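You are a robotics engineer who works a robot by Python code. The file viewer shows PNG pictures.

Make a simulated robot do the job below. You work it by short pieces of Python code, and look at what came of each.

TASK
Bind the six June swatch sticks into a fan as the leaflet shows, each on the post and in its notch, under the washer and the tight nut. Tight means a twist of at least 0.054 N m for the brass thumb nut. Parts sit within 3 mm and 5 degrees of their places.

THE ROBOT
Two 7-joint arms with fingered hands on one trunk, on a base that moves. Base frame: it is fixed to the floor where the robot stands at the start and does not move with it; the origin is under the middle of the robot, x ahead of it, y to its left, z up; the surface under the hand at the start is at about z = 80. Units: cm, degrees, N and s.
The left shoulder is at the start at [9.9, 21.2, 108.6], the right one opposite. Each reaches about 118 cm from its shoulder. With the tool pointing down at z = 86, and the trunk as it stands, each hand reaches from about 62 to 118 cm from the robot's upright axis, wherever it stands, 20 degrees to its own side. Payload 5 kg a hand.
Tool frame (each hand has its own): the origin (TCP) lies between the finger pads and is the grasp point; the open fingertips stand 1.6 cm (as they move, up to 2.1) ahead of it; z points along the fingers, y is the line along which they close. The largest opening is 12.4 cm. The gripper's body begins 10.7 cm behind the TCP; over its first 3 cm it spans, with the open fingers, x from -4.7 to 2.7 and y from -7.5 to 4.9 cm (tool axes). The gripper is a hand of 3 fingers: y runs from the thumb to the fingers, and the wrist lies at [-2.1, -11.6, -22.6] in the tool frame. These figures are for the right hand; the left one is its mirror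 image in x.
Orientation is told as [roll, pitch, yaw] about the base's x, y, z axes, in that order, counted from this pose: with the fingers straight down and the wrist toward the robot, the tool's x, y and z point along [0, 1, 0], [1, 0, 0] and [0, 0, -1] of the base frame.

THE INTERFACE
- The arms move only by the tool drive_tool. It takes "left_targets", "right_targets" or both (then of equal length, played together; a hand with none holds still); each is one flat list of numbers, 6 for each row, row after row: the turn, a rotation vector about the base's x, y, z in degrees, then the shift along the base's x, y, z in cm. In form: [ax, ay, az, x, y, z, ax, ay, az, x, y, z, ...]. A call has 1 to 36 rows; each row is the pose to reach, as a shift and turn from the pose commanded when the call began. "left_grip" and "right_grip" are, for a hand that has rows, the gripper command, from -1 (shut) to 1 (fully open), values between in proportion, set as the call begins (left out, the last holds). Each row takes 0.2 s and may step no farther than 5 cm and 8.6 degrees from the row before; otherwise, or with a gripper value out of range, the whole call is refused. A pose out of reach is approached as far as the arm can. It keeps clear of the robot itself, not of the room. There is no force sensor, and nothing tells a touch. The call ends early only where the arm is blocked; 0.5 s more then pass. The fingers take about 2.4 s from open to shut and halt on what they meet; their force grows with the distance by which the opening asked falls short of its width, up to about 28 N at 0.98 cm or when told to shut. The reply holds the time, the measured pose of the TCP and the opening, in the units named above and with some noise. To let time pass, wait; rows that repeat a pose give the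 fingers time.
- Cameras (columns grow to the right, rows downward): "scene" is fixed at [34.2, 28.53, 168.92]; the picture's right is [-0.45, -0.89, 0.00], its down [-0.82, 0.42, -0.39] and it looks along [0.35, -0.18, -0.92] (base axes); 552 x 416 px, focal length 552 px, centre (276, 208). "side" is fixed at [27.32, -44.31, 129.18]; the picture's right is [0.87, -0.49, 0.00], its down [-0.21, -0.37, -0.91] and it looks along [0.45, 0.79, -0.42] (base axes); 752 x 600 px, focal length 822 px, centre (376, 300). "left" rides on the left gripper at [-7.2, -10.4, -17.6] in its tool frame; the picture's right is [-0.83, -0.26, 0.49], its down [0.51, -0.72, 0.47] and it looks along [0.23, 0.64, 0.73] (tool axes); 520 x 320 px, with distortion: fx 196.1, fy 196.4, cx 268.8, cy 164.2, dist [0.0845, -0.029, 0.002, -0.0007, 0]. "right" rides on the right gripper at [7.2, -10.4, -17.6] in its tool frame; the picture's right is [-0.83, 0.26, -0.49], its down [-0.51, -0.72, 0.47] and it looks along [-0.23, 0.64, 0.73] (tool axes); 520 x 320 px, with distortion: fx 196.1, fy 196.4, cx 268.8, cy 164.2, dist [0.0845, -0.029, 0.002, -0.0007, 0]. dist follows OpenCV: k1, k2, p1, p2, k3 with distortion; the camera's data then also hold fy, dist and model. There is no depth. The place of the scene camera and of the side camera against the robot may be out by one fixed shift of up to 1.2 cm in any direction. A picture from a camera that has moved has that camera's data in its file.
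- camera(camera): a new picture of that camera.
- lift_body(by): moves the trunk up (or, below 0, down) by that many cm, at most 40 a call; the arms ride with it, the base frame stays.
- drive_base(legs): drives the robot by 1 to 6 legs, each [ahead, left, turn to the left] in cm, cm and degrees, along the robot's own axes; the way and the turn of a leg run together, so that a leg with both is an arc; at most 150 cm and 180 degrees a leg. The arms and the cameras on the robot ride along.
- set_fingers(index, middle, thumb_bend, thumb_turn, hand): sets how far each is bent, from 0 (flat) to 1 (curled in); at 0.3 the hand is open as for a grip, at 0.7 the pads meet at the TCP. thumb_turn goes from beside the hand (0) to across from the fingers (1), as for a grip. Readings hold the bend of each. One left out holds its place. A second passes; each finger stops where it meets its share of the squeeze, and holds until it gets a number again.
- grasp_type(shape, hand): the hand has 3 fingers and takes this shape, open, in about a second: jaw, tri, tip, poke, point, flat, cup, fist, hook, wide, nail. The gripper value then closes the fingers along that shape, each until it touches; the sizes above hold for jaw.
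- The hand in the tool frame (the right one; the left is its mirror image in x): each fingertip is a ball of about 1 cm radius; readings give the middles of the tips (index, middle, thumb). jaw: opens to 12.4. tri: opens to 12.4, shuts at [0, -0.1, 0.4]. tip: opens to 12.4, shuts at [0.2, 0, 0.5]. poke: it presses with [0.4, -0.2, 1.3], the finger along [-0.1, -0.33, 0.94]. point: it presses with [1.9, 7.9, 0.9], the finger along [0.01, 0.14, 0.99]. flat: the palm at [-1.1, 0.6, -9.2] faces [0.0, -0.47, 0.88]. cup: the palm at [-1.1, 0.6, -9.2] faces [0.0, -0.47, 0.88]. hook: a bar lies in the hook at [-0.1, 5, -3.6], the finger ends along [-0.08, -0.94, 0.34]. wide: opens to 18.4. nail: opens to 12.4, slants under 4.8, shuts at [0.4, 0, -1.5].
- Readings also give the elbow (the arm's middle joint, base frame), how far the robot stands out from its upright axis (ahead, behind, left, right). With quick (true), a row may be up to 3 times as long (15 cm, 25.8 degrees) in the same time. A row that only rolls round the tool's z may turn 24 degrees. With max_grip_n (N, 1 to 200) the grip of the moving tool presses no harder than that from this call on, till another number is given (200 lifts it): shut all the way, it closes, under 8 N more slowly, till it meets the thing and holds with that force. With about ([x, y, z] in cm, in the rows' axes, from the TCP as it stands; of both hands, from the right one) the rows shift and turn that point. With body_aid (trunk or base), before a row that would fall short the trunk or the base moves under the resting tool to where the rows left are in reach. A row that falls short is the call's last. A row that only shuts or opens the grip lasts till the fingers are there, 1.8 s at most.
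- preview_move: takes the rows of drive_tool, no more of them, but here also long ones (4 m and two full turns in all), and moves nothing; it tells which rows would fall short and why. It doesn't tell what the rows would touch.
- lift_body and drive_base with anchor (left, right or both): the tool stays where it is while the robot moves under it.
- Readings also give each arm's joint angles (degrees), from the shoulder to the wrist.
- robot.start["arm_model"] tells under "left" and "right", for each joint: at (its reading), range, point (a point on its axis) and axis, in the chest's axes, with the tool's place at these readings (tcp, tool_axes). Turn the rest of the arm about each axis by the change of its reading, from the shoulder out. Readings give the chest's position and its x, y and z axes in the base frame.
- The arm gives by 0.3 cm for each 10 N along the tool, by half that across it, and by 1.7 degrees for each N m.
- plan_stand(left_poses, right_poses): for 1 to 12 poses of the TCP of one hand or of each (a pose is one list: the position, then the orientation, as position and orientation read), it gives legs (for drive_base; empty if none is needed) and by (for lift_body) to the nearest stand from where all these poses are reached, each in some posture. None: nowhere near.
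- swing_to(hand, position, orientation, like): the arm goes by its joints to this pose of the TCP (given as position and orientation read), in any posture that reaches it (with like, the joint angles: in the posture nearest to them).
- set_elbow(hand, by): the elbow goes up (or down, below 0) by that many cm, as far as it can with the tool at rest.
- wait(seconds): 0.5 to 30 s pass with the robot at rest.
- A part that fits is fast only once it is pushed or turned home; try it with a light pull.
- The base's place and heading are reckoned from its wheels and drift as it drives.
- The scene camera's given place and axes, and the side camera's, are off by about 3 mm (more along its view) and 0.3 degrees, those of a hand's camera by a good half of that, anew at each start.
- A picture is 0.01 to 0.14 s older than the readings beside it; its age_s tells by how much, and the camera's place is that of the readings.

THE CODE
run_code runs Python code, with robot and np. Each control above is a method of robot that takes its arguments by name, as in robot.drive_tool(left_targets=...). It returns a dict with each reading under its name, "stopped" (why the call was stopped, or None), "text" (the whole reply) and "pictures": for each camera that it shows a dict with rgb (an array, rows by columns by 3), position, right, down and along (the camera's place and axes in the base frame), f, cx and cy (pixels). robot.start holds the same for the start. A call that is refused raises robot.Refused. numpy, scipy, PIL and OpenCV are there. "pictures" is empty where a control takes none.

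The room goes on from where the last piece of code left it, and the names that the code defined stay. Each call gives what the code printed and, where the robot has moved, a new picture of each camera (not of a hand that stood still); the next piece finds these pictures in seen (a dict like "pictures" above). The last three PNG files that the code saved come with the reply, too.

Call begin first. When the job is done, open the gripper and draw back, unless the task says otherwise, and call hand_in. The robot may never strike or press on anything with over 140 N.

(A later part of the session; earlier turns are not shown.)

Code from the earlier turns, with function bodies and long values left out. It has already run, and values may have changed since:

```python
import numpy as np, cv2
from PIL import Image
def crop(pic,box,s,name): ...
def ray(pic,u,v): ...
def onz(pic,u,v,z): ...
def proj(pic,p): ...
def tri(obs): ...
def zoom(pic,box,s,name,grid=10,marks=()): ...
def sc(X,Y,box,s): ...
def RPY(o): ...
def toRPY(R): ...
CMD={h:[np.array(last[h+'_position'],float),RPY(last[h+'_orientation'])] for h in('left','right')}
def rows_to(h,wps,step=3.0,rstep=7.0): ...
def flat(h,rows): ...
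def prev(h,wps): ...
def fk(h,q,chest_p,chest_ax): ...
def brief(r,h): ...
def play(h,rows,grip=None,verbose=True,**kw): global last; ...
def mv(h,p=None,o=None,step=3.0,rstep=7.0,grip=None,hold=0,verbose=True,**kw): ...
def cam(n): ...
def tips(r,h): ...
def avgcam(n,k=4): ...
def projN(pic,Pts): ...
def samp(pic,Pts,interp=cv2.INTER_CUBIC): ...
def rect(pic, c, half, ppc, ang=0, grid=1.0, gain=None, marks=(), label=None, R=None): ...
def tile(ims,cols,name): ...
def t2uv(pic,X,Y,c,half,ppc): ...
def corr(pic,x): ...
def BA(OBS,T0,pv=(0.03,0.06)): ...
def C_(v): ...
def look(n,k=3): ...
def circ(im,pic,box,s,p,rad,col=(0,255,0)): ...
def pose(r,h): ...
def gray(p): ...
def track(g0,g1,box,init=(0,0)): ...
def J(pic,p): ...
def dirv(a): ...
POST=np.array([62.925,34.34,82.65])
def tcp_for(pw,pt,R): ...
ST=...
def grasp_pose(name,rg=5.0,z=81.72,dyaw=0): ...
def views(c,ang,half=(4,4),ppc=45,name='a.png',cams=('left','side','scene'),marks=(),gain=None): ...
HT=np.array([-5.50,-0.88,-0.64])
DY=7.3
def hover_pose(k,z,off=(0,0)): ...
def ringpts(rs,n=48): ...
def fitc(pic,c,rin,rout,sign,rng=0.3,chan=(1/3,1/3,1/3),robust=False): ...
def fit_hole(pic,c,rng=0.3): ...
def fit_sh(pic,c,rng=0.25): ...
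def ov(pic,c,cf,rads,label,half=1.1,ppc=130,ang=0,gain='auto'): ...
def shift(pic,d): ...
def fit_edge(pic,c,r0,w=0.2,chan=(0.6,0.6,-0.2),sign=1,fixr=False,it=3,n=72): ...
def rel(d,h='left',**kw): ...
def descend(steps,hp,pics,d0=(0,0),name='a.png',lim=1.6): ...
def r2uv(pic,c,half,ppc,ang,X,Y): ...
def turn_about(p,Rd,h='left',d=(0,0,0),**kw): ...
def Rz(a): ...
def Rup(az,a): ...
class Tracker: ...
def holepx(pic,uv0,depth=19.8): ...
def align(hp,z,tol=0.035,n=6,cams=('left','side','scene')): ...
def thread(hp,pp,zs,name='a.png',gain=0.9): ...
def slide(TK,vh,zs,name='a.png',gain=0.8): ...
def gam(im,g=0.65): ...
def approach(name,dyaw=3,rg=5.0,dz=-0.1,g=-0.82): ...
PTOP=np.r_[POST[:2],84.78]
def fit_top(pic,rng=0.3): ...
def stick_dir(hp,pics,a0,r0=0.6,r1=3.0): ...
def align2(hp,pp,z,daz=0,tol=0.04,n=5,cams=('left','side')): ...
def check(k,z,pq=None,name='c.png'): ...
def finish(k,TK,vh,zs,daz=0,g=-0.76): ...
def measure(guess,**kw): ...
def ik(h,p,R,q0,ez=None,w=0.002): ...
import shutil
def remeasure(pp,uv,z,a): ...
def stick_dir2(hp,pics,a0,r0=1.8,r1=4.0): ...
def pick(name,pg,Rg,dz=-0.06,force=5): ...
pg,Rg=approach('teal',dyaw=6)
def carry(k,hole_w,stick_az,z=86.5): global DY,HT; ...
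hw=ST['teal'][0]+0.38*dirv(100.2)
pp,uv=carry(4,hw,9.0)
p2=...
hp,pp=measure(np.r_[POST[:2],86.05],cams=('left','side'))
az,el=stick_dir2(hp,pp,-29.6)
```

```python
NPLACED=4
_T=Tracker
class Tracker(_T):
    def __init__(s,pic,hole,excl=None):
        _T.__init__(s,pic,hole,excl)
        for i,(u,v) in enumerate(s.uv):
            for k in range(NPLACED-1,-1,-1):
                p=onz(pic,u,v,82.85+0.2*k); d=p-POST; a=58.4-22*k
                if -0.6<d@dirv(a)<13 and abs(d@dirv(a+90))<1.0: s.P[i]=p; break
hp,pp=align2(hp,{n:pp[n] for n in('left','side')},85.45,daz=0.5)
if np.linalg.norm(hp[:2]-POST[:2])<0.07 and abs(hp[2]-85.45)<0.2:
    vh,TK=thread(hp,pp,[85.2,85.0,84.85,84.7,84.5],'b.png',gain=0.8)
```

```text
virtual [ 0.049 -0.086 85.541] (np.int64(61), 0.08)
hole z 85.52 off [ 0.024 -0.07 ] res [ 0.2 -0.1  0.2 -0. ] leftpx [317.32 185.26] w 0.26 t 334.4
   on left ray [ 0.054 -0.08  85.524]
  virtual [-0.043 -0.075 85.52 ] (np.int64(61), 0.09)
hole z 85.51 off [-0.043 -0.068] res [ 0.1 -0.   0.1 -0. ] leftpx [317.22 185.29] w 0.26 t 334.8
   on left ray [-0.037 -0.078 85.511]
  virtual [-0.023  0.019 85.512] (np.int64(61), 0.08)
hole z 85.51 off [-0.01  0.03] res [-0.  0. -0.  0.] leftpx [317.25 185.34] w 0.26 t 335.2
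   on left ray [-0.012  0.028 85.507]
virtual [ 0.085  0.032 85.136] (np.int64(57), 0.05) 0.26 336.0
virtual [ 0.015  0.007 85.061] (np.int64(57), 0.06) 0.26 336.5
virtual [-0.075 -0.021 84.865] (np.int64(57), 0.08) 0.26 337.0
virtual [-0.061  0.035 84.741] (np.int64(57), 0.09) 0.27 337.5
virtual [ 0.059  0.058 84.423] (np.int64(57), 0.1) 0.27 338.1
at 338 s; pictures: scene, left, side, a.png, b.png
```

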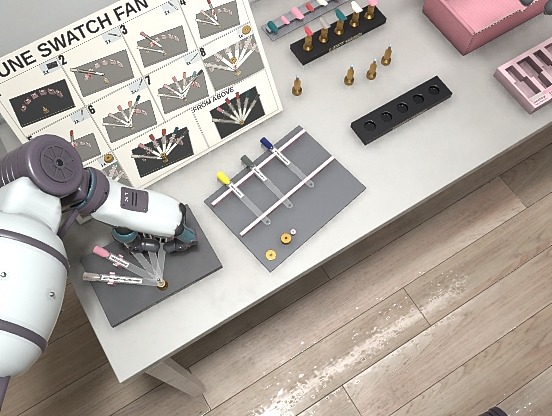

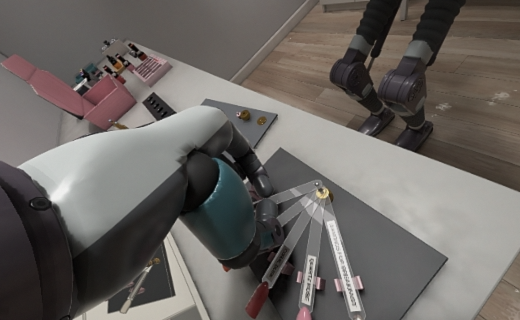

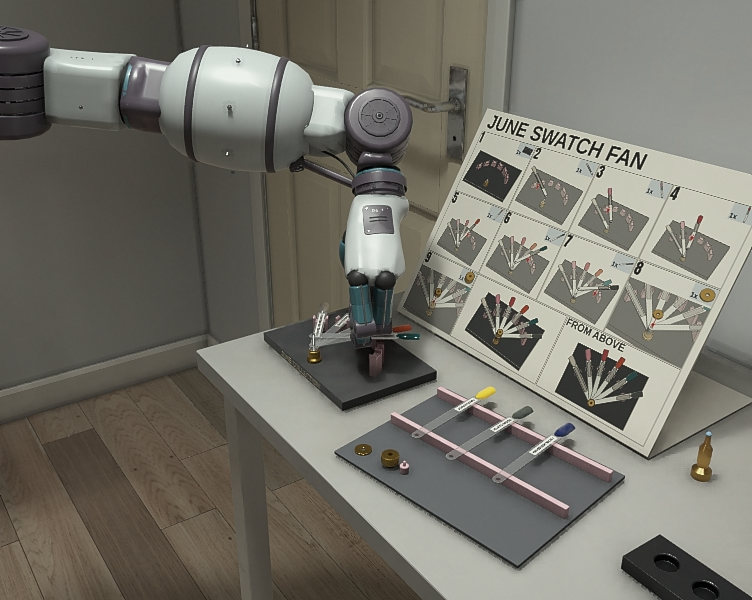

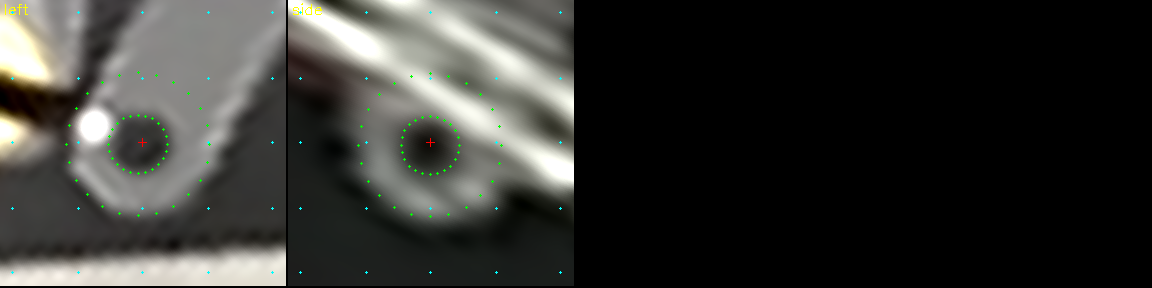

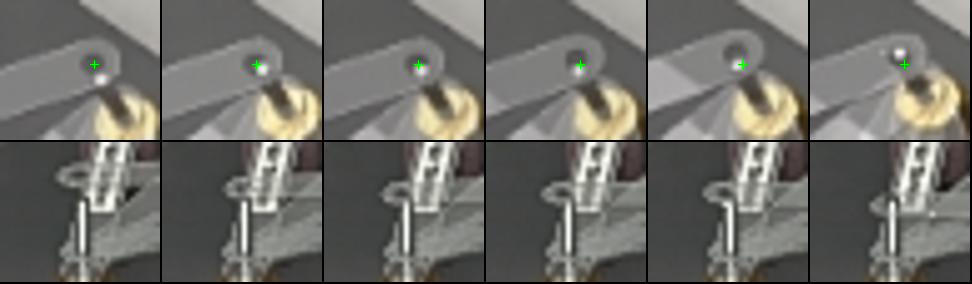

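```python
vh,pq=slide(TK,vh,[84.15])
pq=check(4,vh[2],pq); stick_dir2(np.r_[POST[:2],vh[2]],pq,-29.6,r0=2.6,r1=4.0)
```

```text
virtual [ 0.04  -0.    84.125] (np.int64(57), 0.11) 0.29 338.8
dir,pitch [189.7 -29.6   0. ]
at 339 s; pictures: scene, side, a.png, c.png
```

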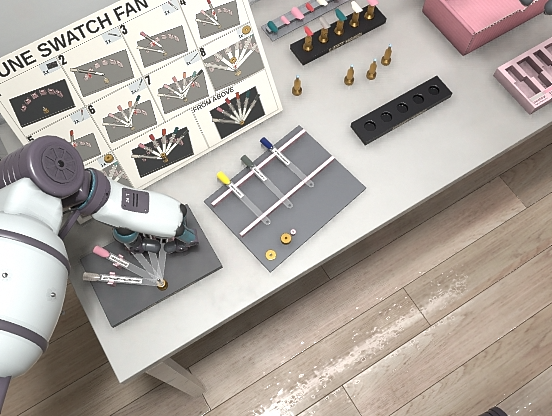

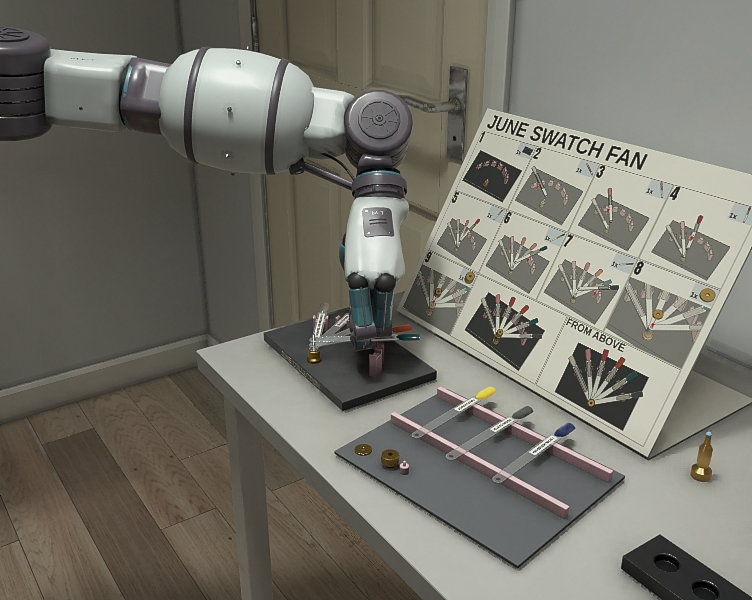

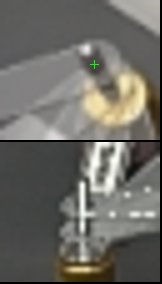

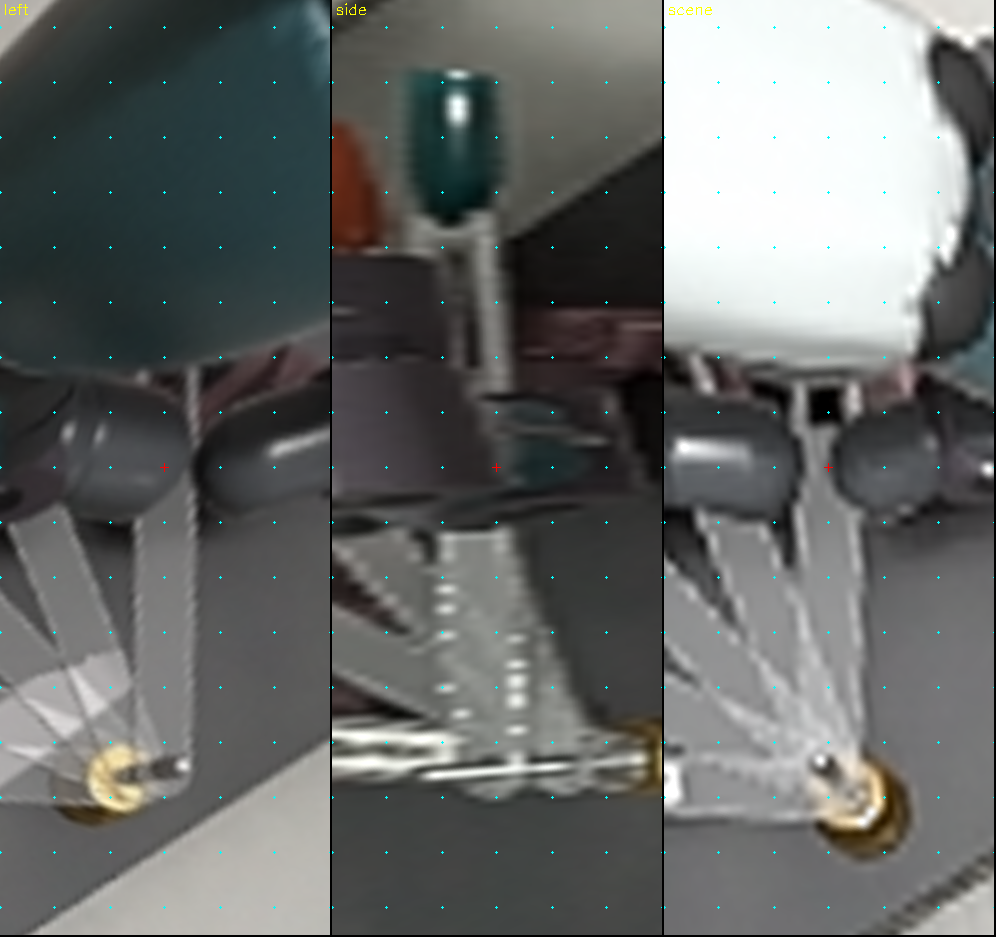

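```python
finish(4,TK,vh,[83.9,83.68],daz=0)
NPLACED=5
```

```text
virtual [-0.016 -0.067 83.9  ] (np.int64(57), 0.11) 0.29 339.6
virtual [-0.017 -0.035 83.784] (np.int64(57), 0.11) 0.28 340.2
t=341.8 pos=[67.8, 31.47, 83.28] ori=[-4.1, 0.6, -110.3] w=1.48 bend=[0.73, 0.93, 0.5, 1.0] stop=None
t=344.2 pos=[67.7, 31.4, 88.2] ori=[-4.1, 0.6, -110.3] w=1.49 bend=[0.73, 0.93, 0.5, 1.0] stop=None
at 344 s; pictures: scene, left, side, a.png, c.png, b.png
```

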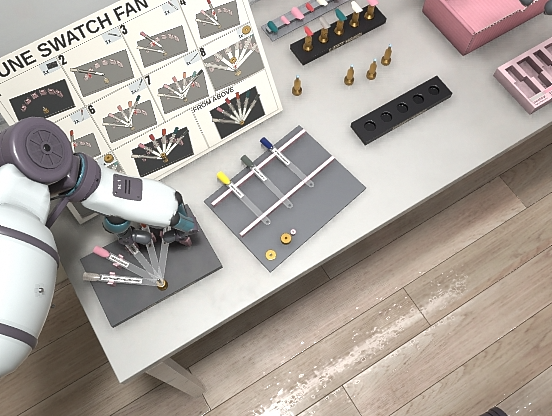

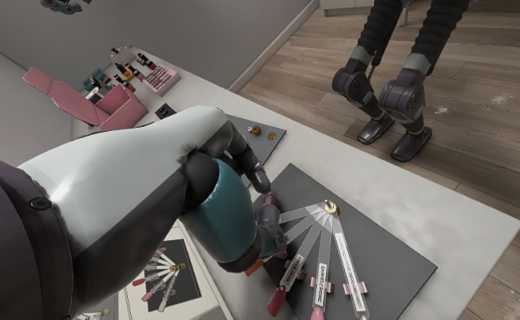

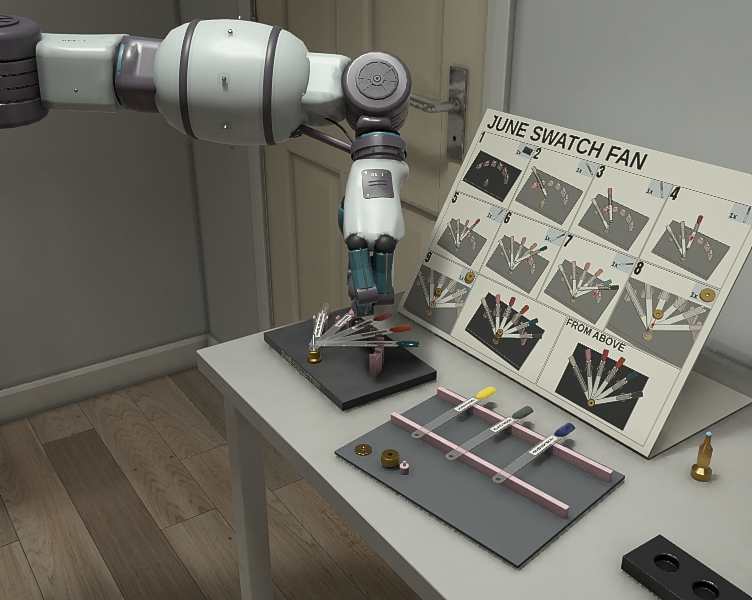

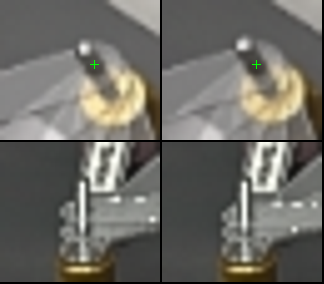

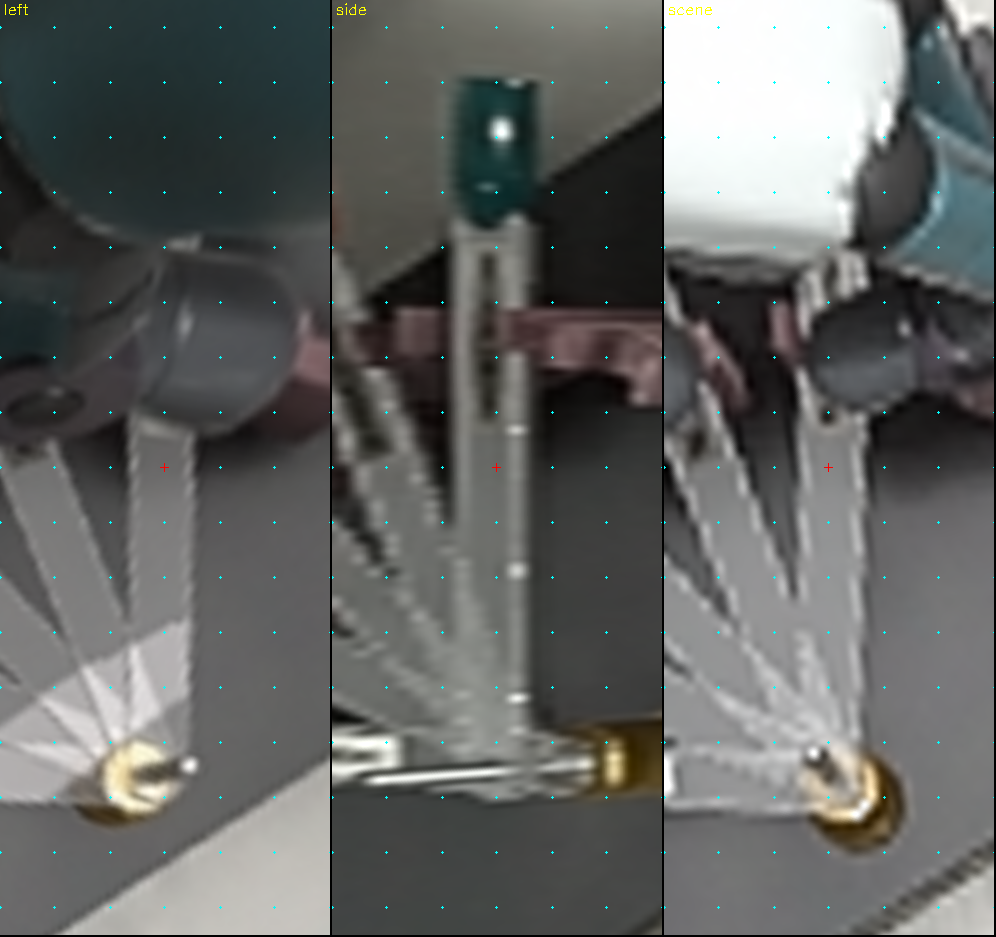

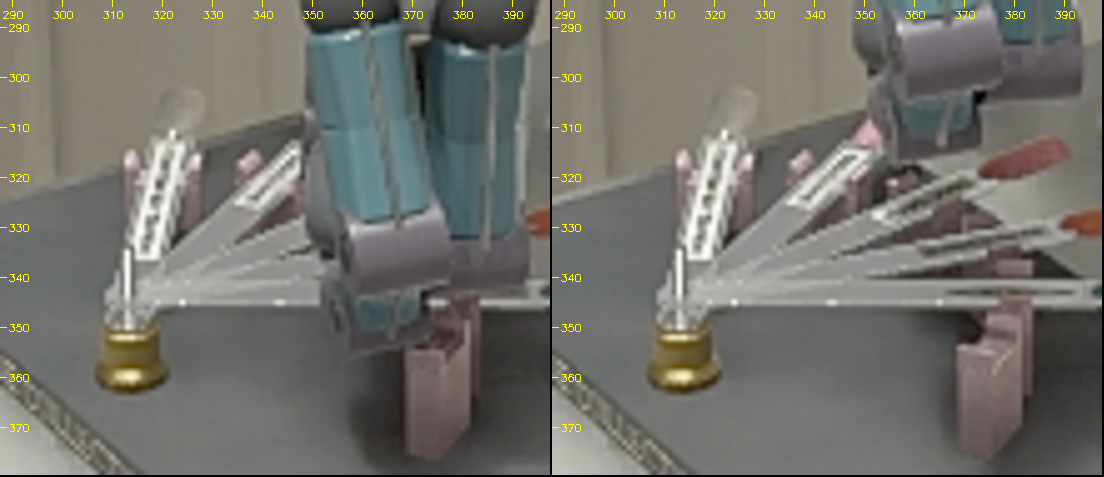

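```python
ST['slate']=(np.array([65.865,9.48,81.92]),14.6)
pg,Rg=approach('slate',dyaw=6)
shutil.copy('a.png','b.png')
p3=pick('slate',pg,Rg,dz=-0.02)
```

```text
t=348.1 pos=[71.15, 11.08, 81.92] ori=[0.0, 0.3, -69.4] w=1.02 bend=[0.73, 0.93, 0.5, 1.0] stop=None
[71.19  11.009 81.28 ] [[-0.56, 1.51, -1.42], [1.26, -0.4, -5.66], [-0.33, -1.63, -1.57]] [-44.3, 129.5, 68.7, 108.0, 105.0, -40.1, -20.5]
t=349.1 pos=[71.18, 11.03, 81.39] ori=[0.0, 0.3, -69.4] w=1.02 bend=[0.73, 0.93, 0.5, 1.0] stop=None
t=349.6 pos=[71.15, 10.78, 81.3] ori=[-0.1, 0.3, -69.4] w=1.02 bend=[0.73, 0.93, 0.5, 1.0] stop=None
t=351.1 pos=[71.15, 10.79, 81.31] ori=[0.0, 0.3, -69.4] w=0.35 bend=[0.74, 0.99, 0.51, 1.0] stop=None
[[-0.74, 1.18, -1.36], [1.32, -0.35, -6.6], [-0.27, -1.46, -1.62]]
t=353.0 pos=[71.14, 10.88, 84.22] ori=[0.0, 0.3, -69.4] w=0.35 bend=[0.74, 0.99, 0.51, 1.0] stop=None
[[-0.74, 1.18, -1.36], [1.28, -0.38, -6.75], [-0.27, -1.46, -1.62]]
at 353 s; pictures: scene, left, side, b.png, a.png
```

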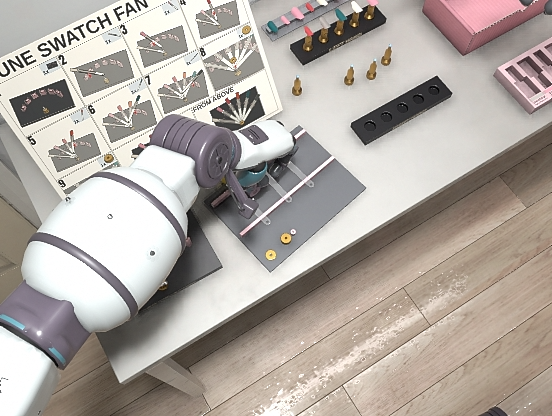

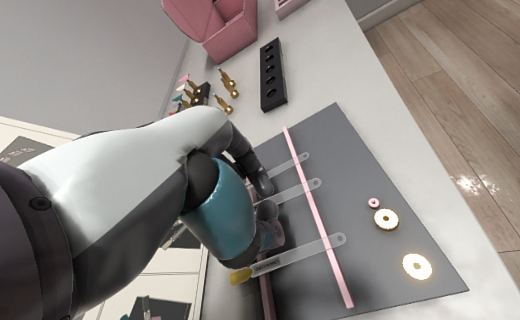

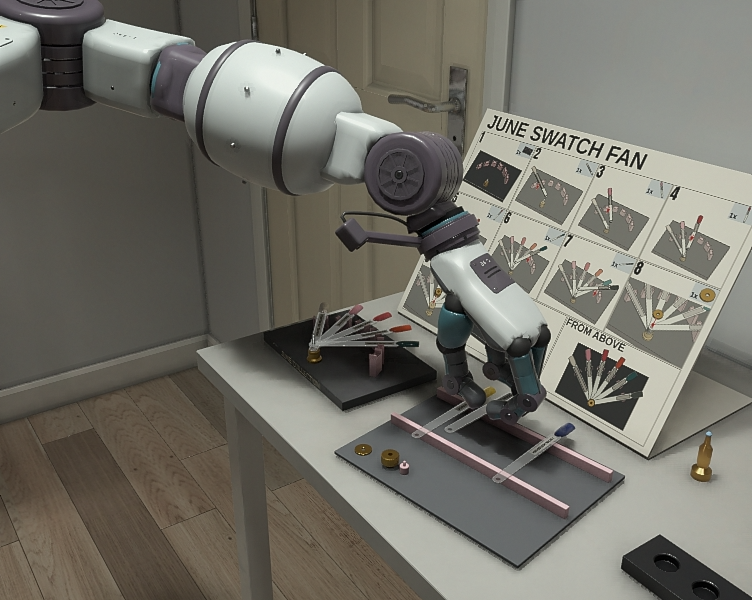

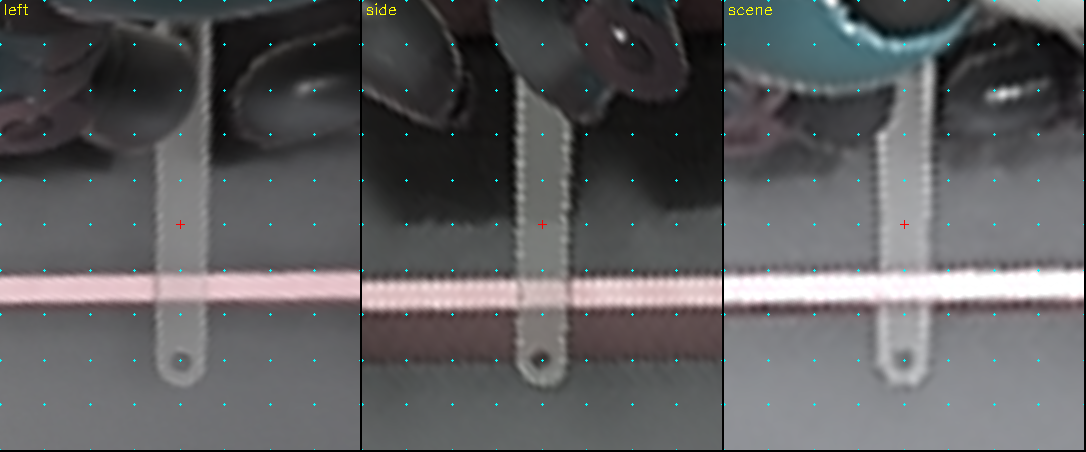

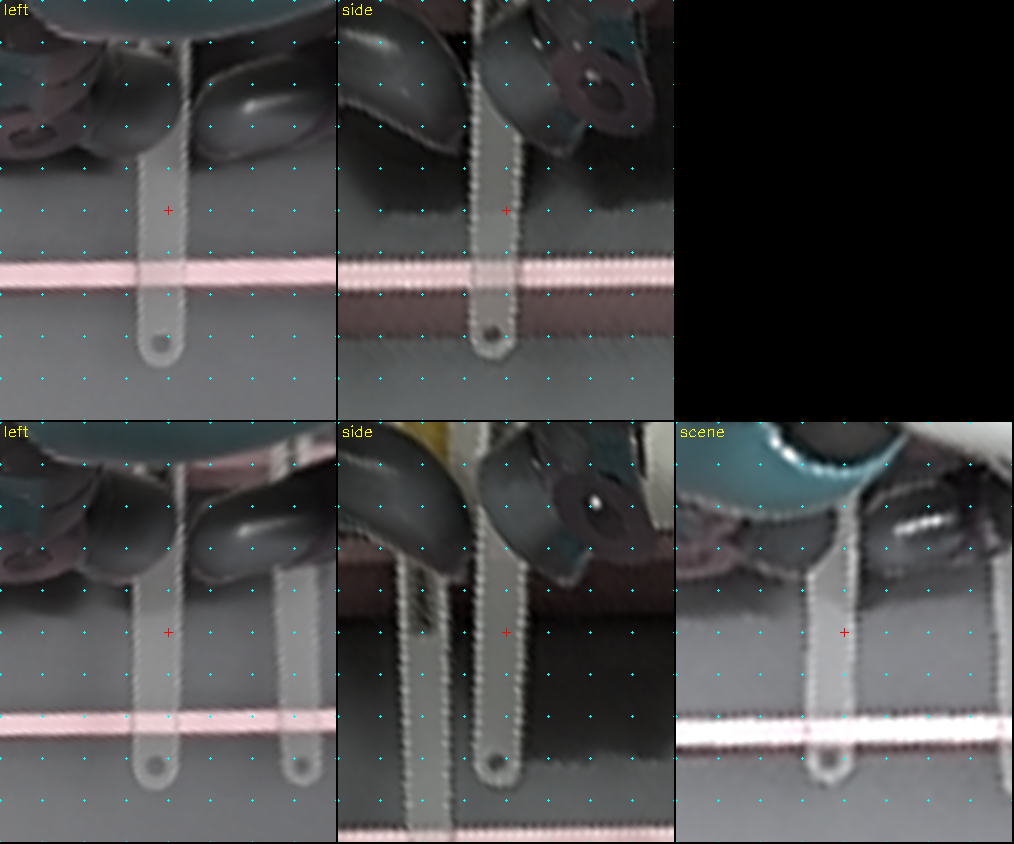

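```python
hw=ST['slate'][0]+0.33*dirv(104.6); hw[2]=84.95
pp,uv=carry(5,hw,13.6)
```

```text
HT [-5.488 -0.771 -0.67 ] DY 6.9999999999999805
t=358.8 pos=[66.27, 29.8, 85.84] ori=[0.0, -0.1, -134.6] w=0.35 bend=[0.74, 0.99, 0.51, 1.0] stop=None
[-49.6, 122.9, 79.4, 93.5, 129.1, -90.3, -100.6] [38.1, 59.31, 113.04]
hole px [314.408 183.534]
at 359 s; pictures: scene, left, side, a.png, c.png
```

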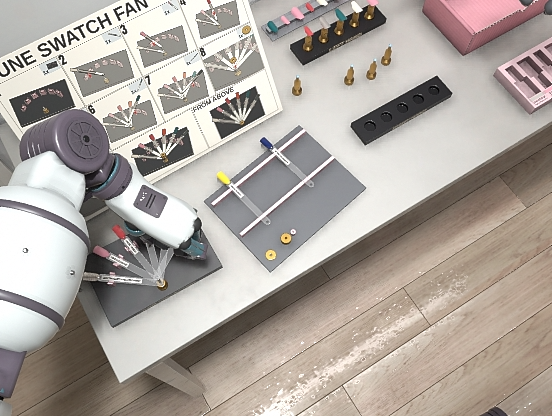

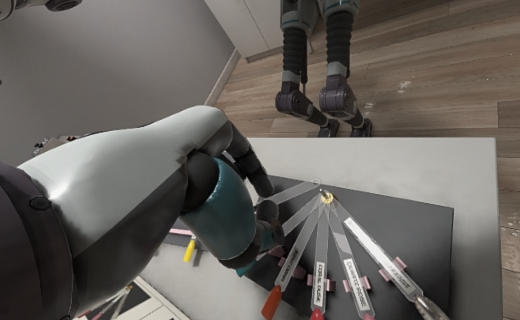

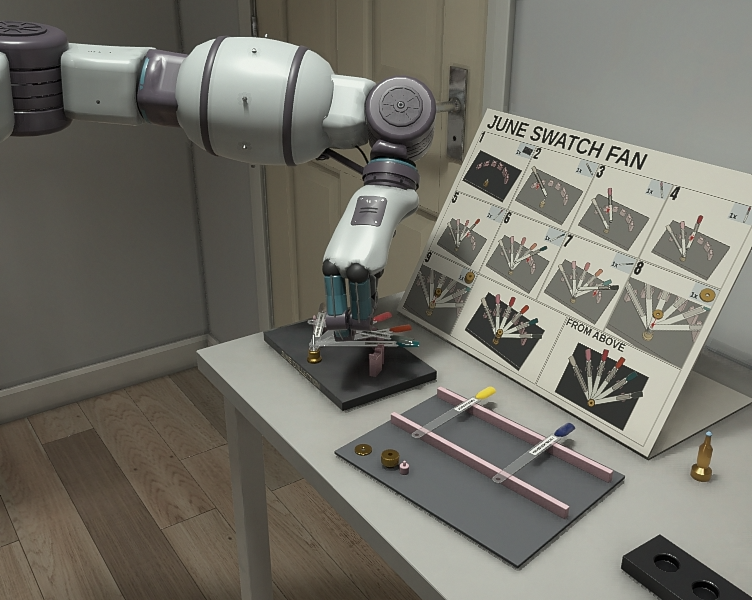

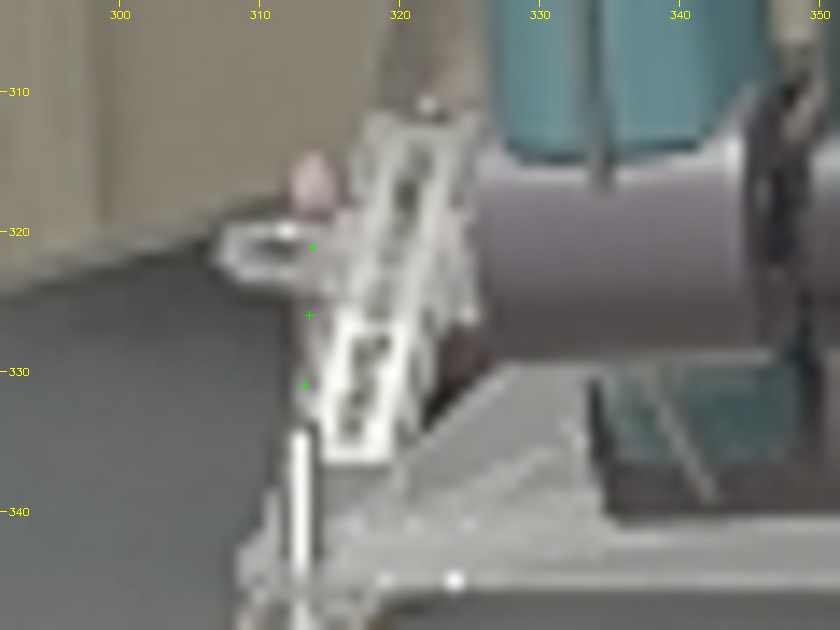

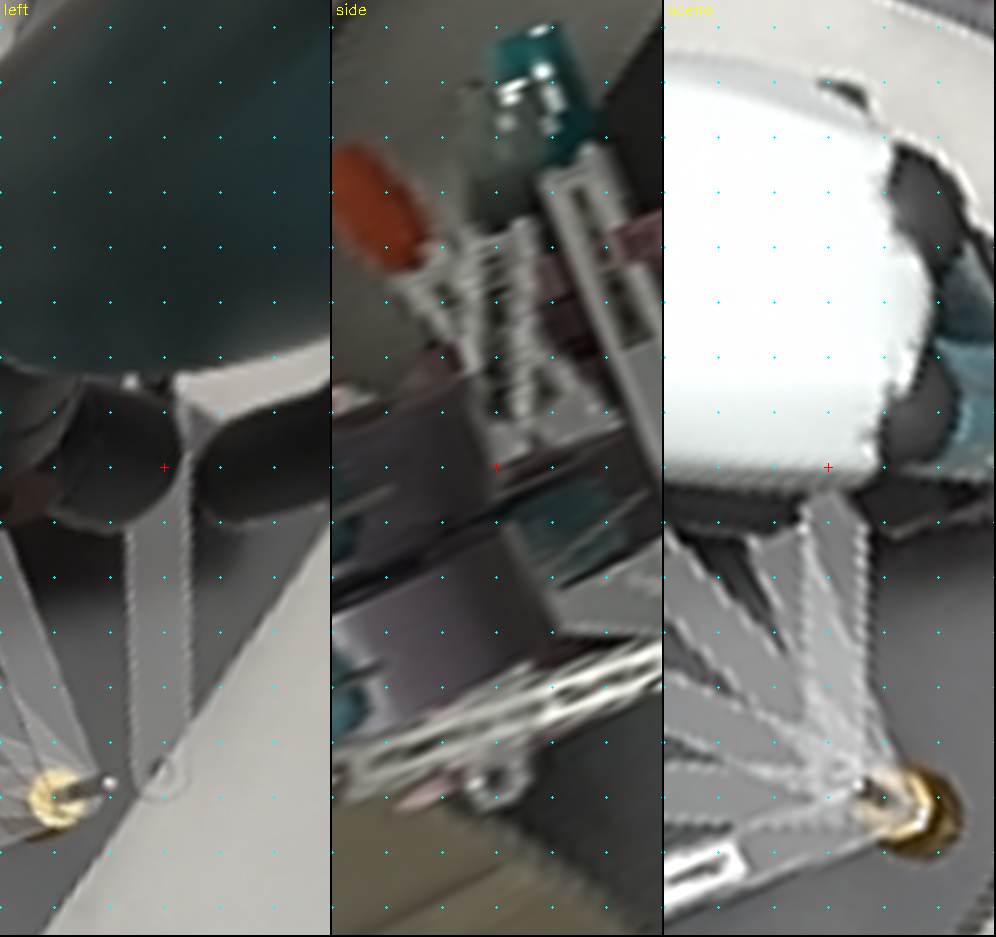

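```python
s,q=fit_top(pp['left']); L0=shift(pp['left'],PTOP-s); print(PTOP-s,q)
TK=Tracker(L0,np.r_[POST[:2],86.5])
rel([0.05,-0.05,-0.85],step=0.4)
hp,pp=measure(np.r_[POST[:2],85.65],cams=('left','side'),TK=TK,rng=0.25)
pp['scene']=look('scene'); az,el=stick_dir2(hp,{n:pp[n] for n in('left','scene')},-51.6)
_=check(5,hp[2],pp)
```

```text
[-0.122 -0.066  0.   ] 122.12458958890703
t=359.8 pos=[66.35, 29.75, 85.03] ori=[0.0, -0.1, -134.6] w=0.35 bend=[0.74, 0.99, 0.51, 1.0] stop=None
  virtual [ 0.05   0.01  85.685] (np.int64(92), 0.09)
hole z 85.72 off [-0.064  0.019] res [ 0.1 -0.1  0.1  0. ] leftpx [315.06 181.7 ] w 0.35 t 359.8
   on left ray [-0.05   0.017 85.725]
dir,pitch [172.8 -51.6  -2. ]
at 360 s; pictures: scene, left, side, a.png, c.png
```

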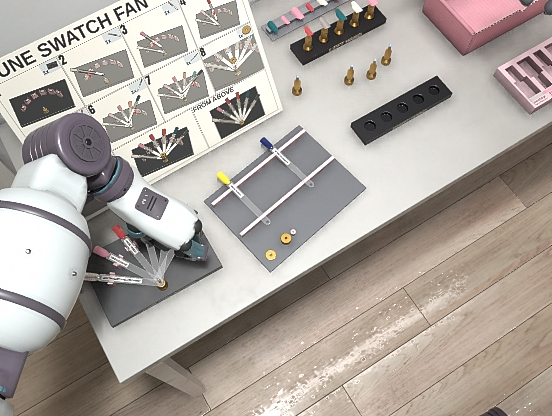

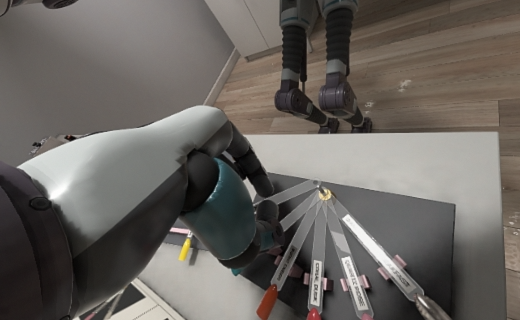

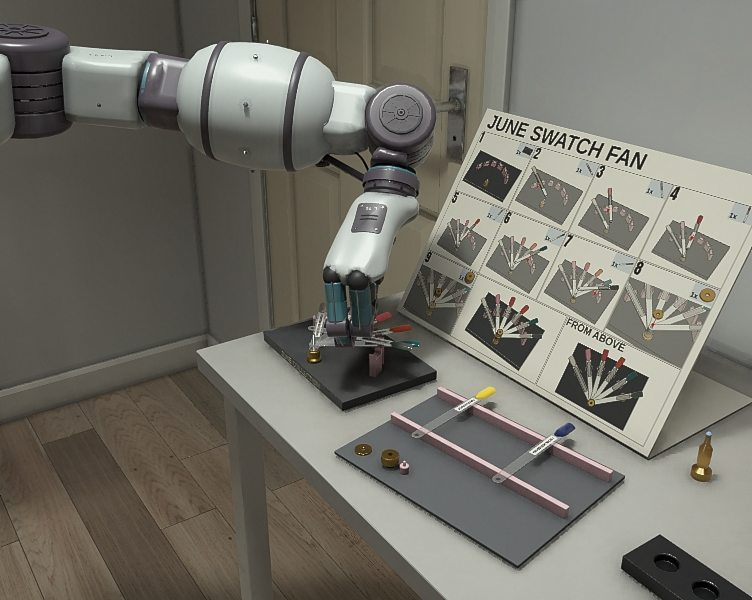

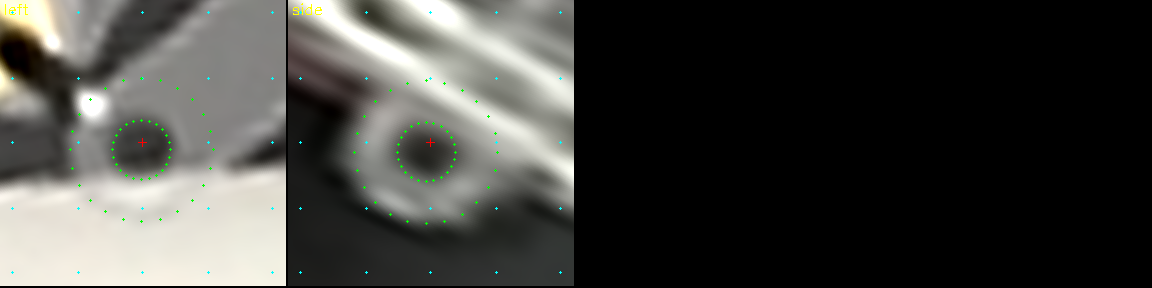

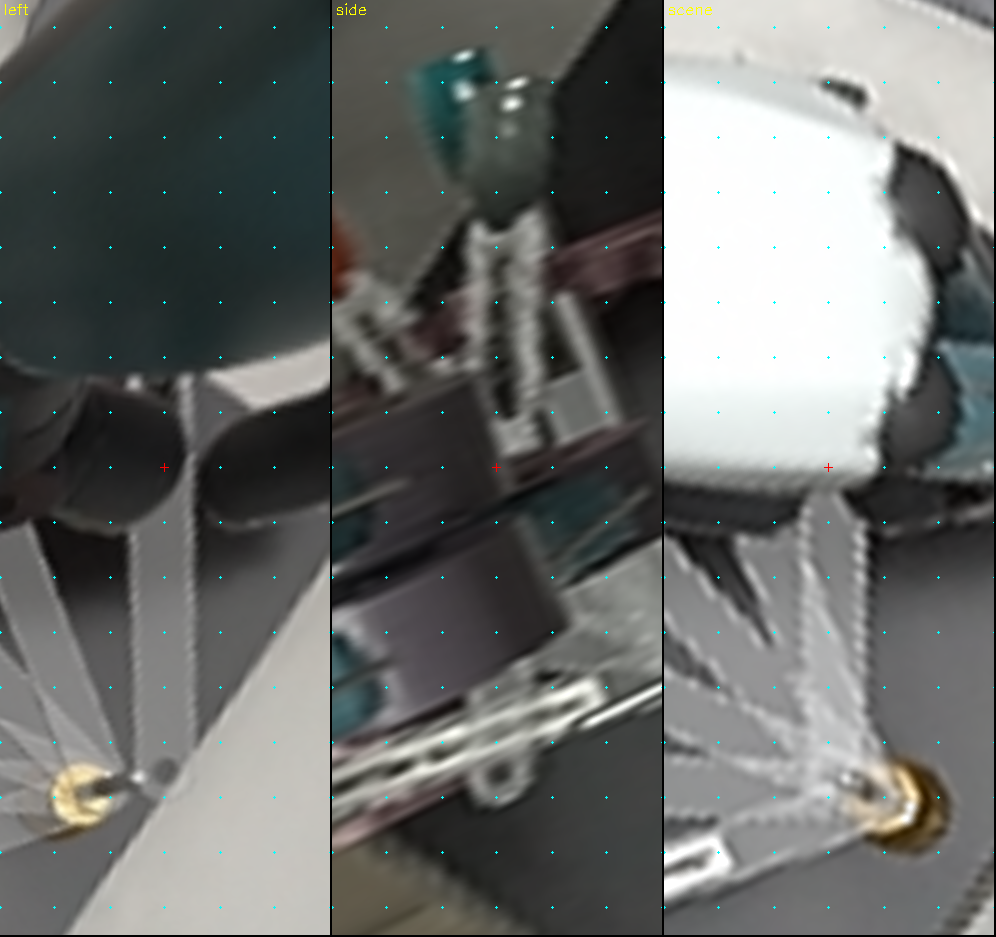

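```python
hp,pp=align2(hp,{n:pp[n] for n in('left','side')},85.45,daz=0)
if np.linalg.norm(hp[:2]-POST[:2])<0.07 and abs(hp[2]-85.45)<0.2:
    vh,TK=thread(hp,pp,[85.2,85.0,84.85,84.7,84.5],'b.png',gain=0.8)
```

```text
virtual [ 0.049 -0.003 85.484] (np.int64(85), 0.08)
hole z 85.50 off [0.013 0.01 ] res [ 0.2 -0.2  0.2  0. ] leftpx [315.13 181.5 ] w 0.35 t 360.4
   on left ray [ 0.035  0.008 85.497]
virtual [ 0.011 -0.073 85.16 ] (np.int64(90), 0.06) 0.35 361.1
virtual [-0.016 -0.069 85.112] (np.int64(90), 0.05) 0.35 361.5
virtual [-0.039 -0.001 84.842] (np.int64(90), 0.08) 0.35 362.2
virtual [-0.055  0.047 84.73 ] (np.int64(90), 0.07) 0.35 362.7
virtual [ 0.034  0.006 84.452] (np.int64(90), 0.11) 0.33 363.1
at 363 s; pictures: scene, left, side, a.png, b.png
```

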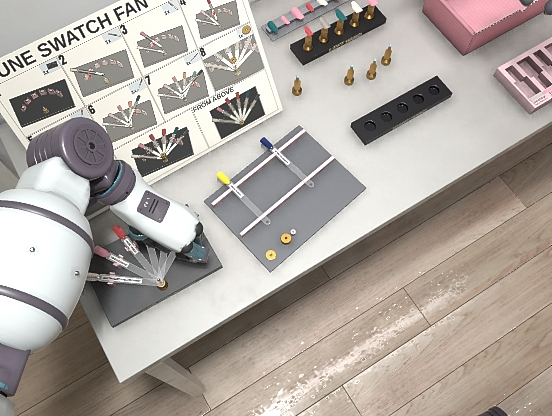

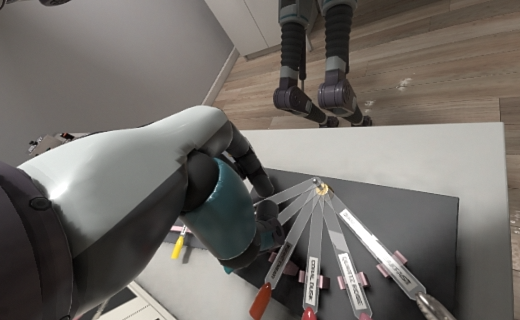

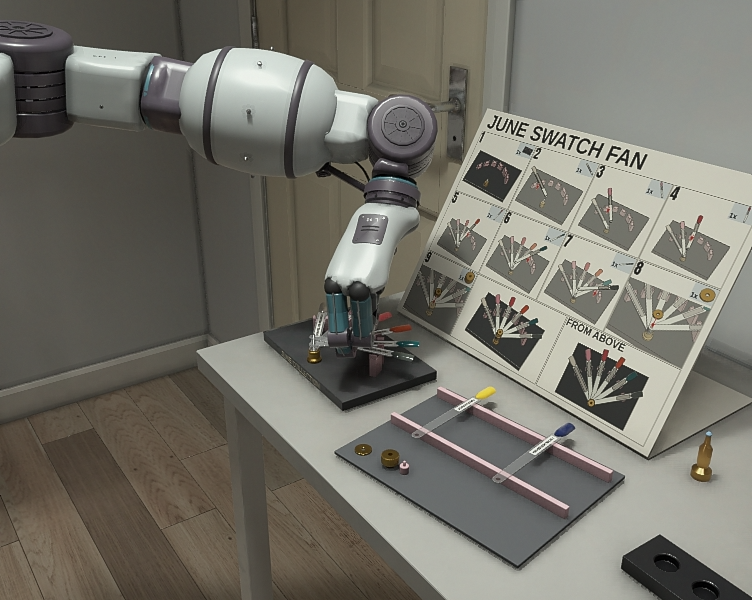

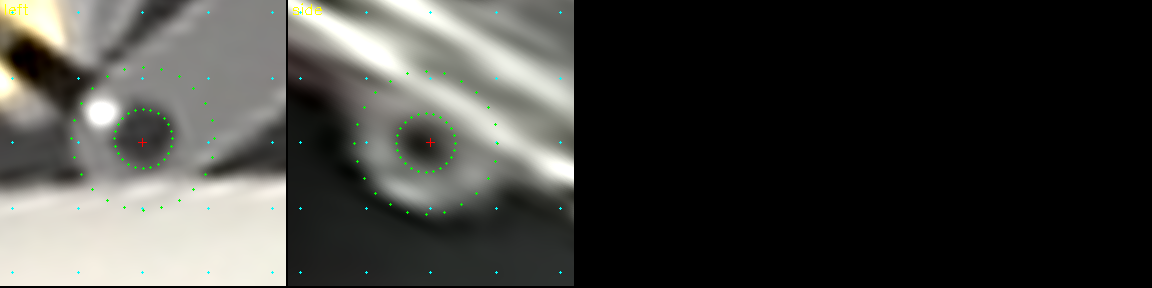

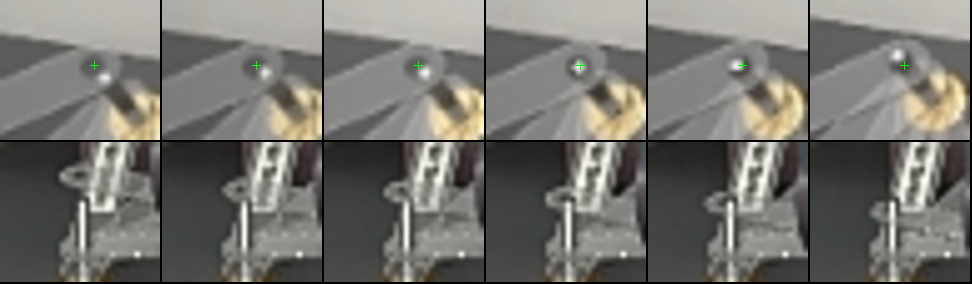

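```python
vh,pc=TK(look('left'))
pq=check(5,vh[2],{'left':pc}); stick_dir2(np.r_[POST[:2],vh[2]],{n:pq[n] for n in('left','scene')},-51.6,r0=2.6,r1=4.0)
```

```text
dir,pitch [168.1 -51.1  -1. ]
at 363 s; pictures: c.png
```

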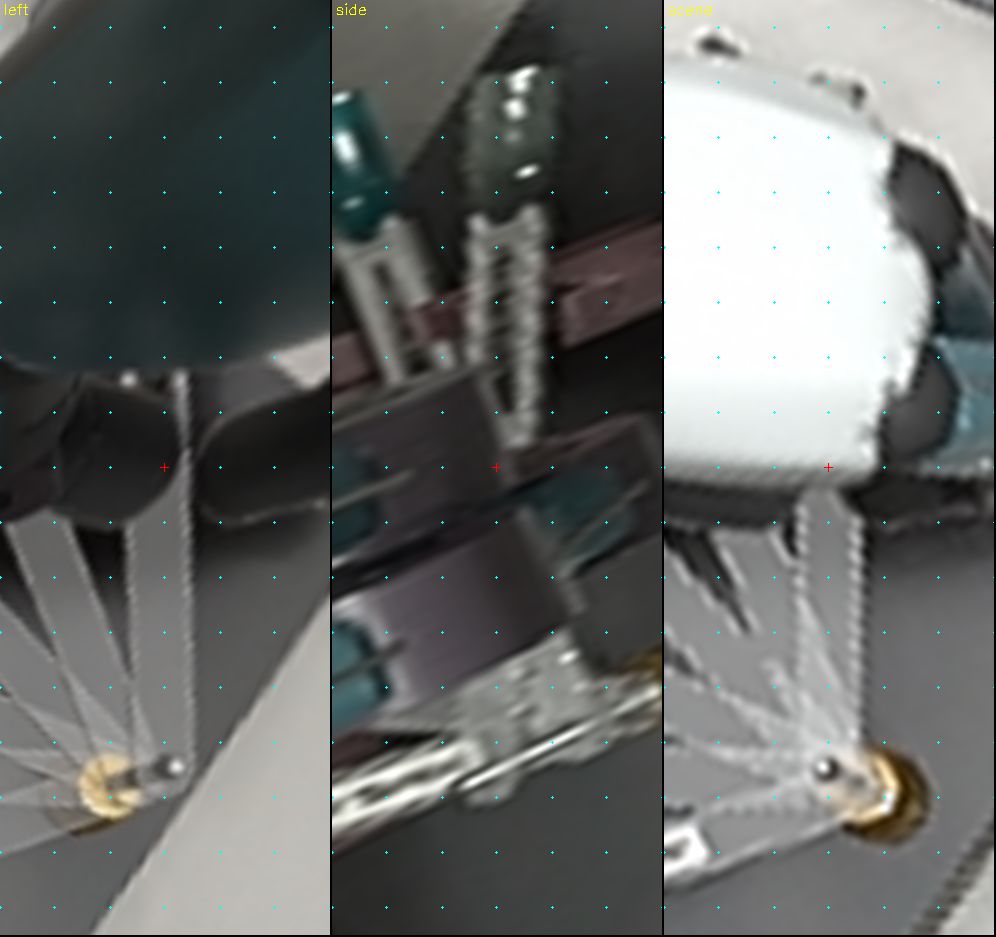

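```python
finish(5,TK,vh,[84.2,83.98],daz=-0.6)
NPLACED=6
mv('left',[60,46,98],[0,0,-60])
FAN={n:look(n,5) for n in('scene','side','left')}
tile([rect(FAN[n],POST+[5.5,0.3,0.7],(8,12),45,ang=3.4,label=n,grid=0) for n in('scene',)],1,'a.png')
u,v=proj(FAN['side'],POST).astype(int)
Image.fromarray(gam(zoom(FAN['side'],(u-25,v-55,u+115,v+35),8,None))).save('b.png')
```

```text
virtual [ 0.012 -0.028 84.125] (np.int64(90), 0.11) 0.33 364.3
virtual [ 0.004 -0.027 84.022] (np.int64(90), 0.1) 0.33 364.7
t=366.2 pos=[66.25, 29.75, 83.2] ori=[-0.2, -0.1, -135.1] w=1.39 bend=[0.73, 0.93, 0.5, 1.0] stop=None
t=368.6 pos=[66.1, 29.85, 88.39] ori=[-0.1, 0.0, -135.1] w=1.39 bend=[0.73, 0.93, 0.5, 1.0] stop=None
t=371.3 pos=[59.84, 46.1, 97.96] ori=[-0.1, -0.2, -59.8] w=1.39 bend=[0.73, 0.93, 0.5, 1.0] stop=None
at 371 s; pictures: scene, left, side, c.png, a.png, b.png
```

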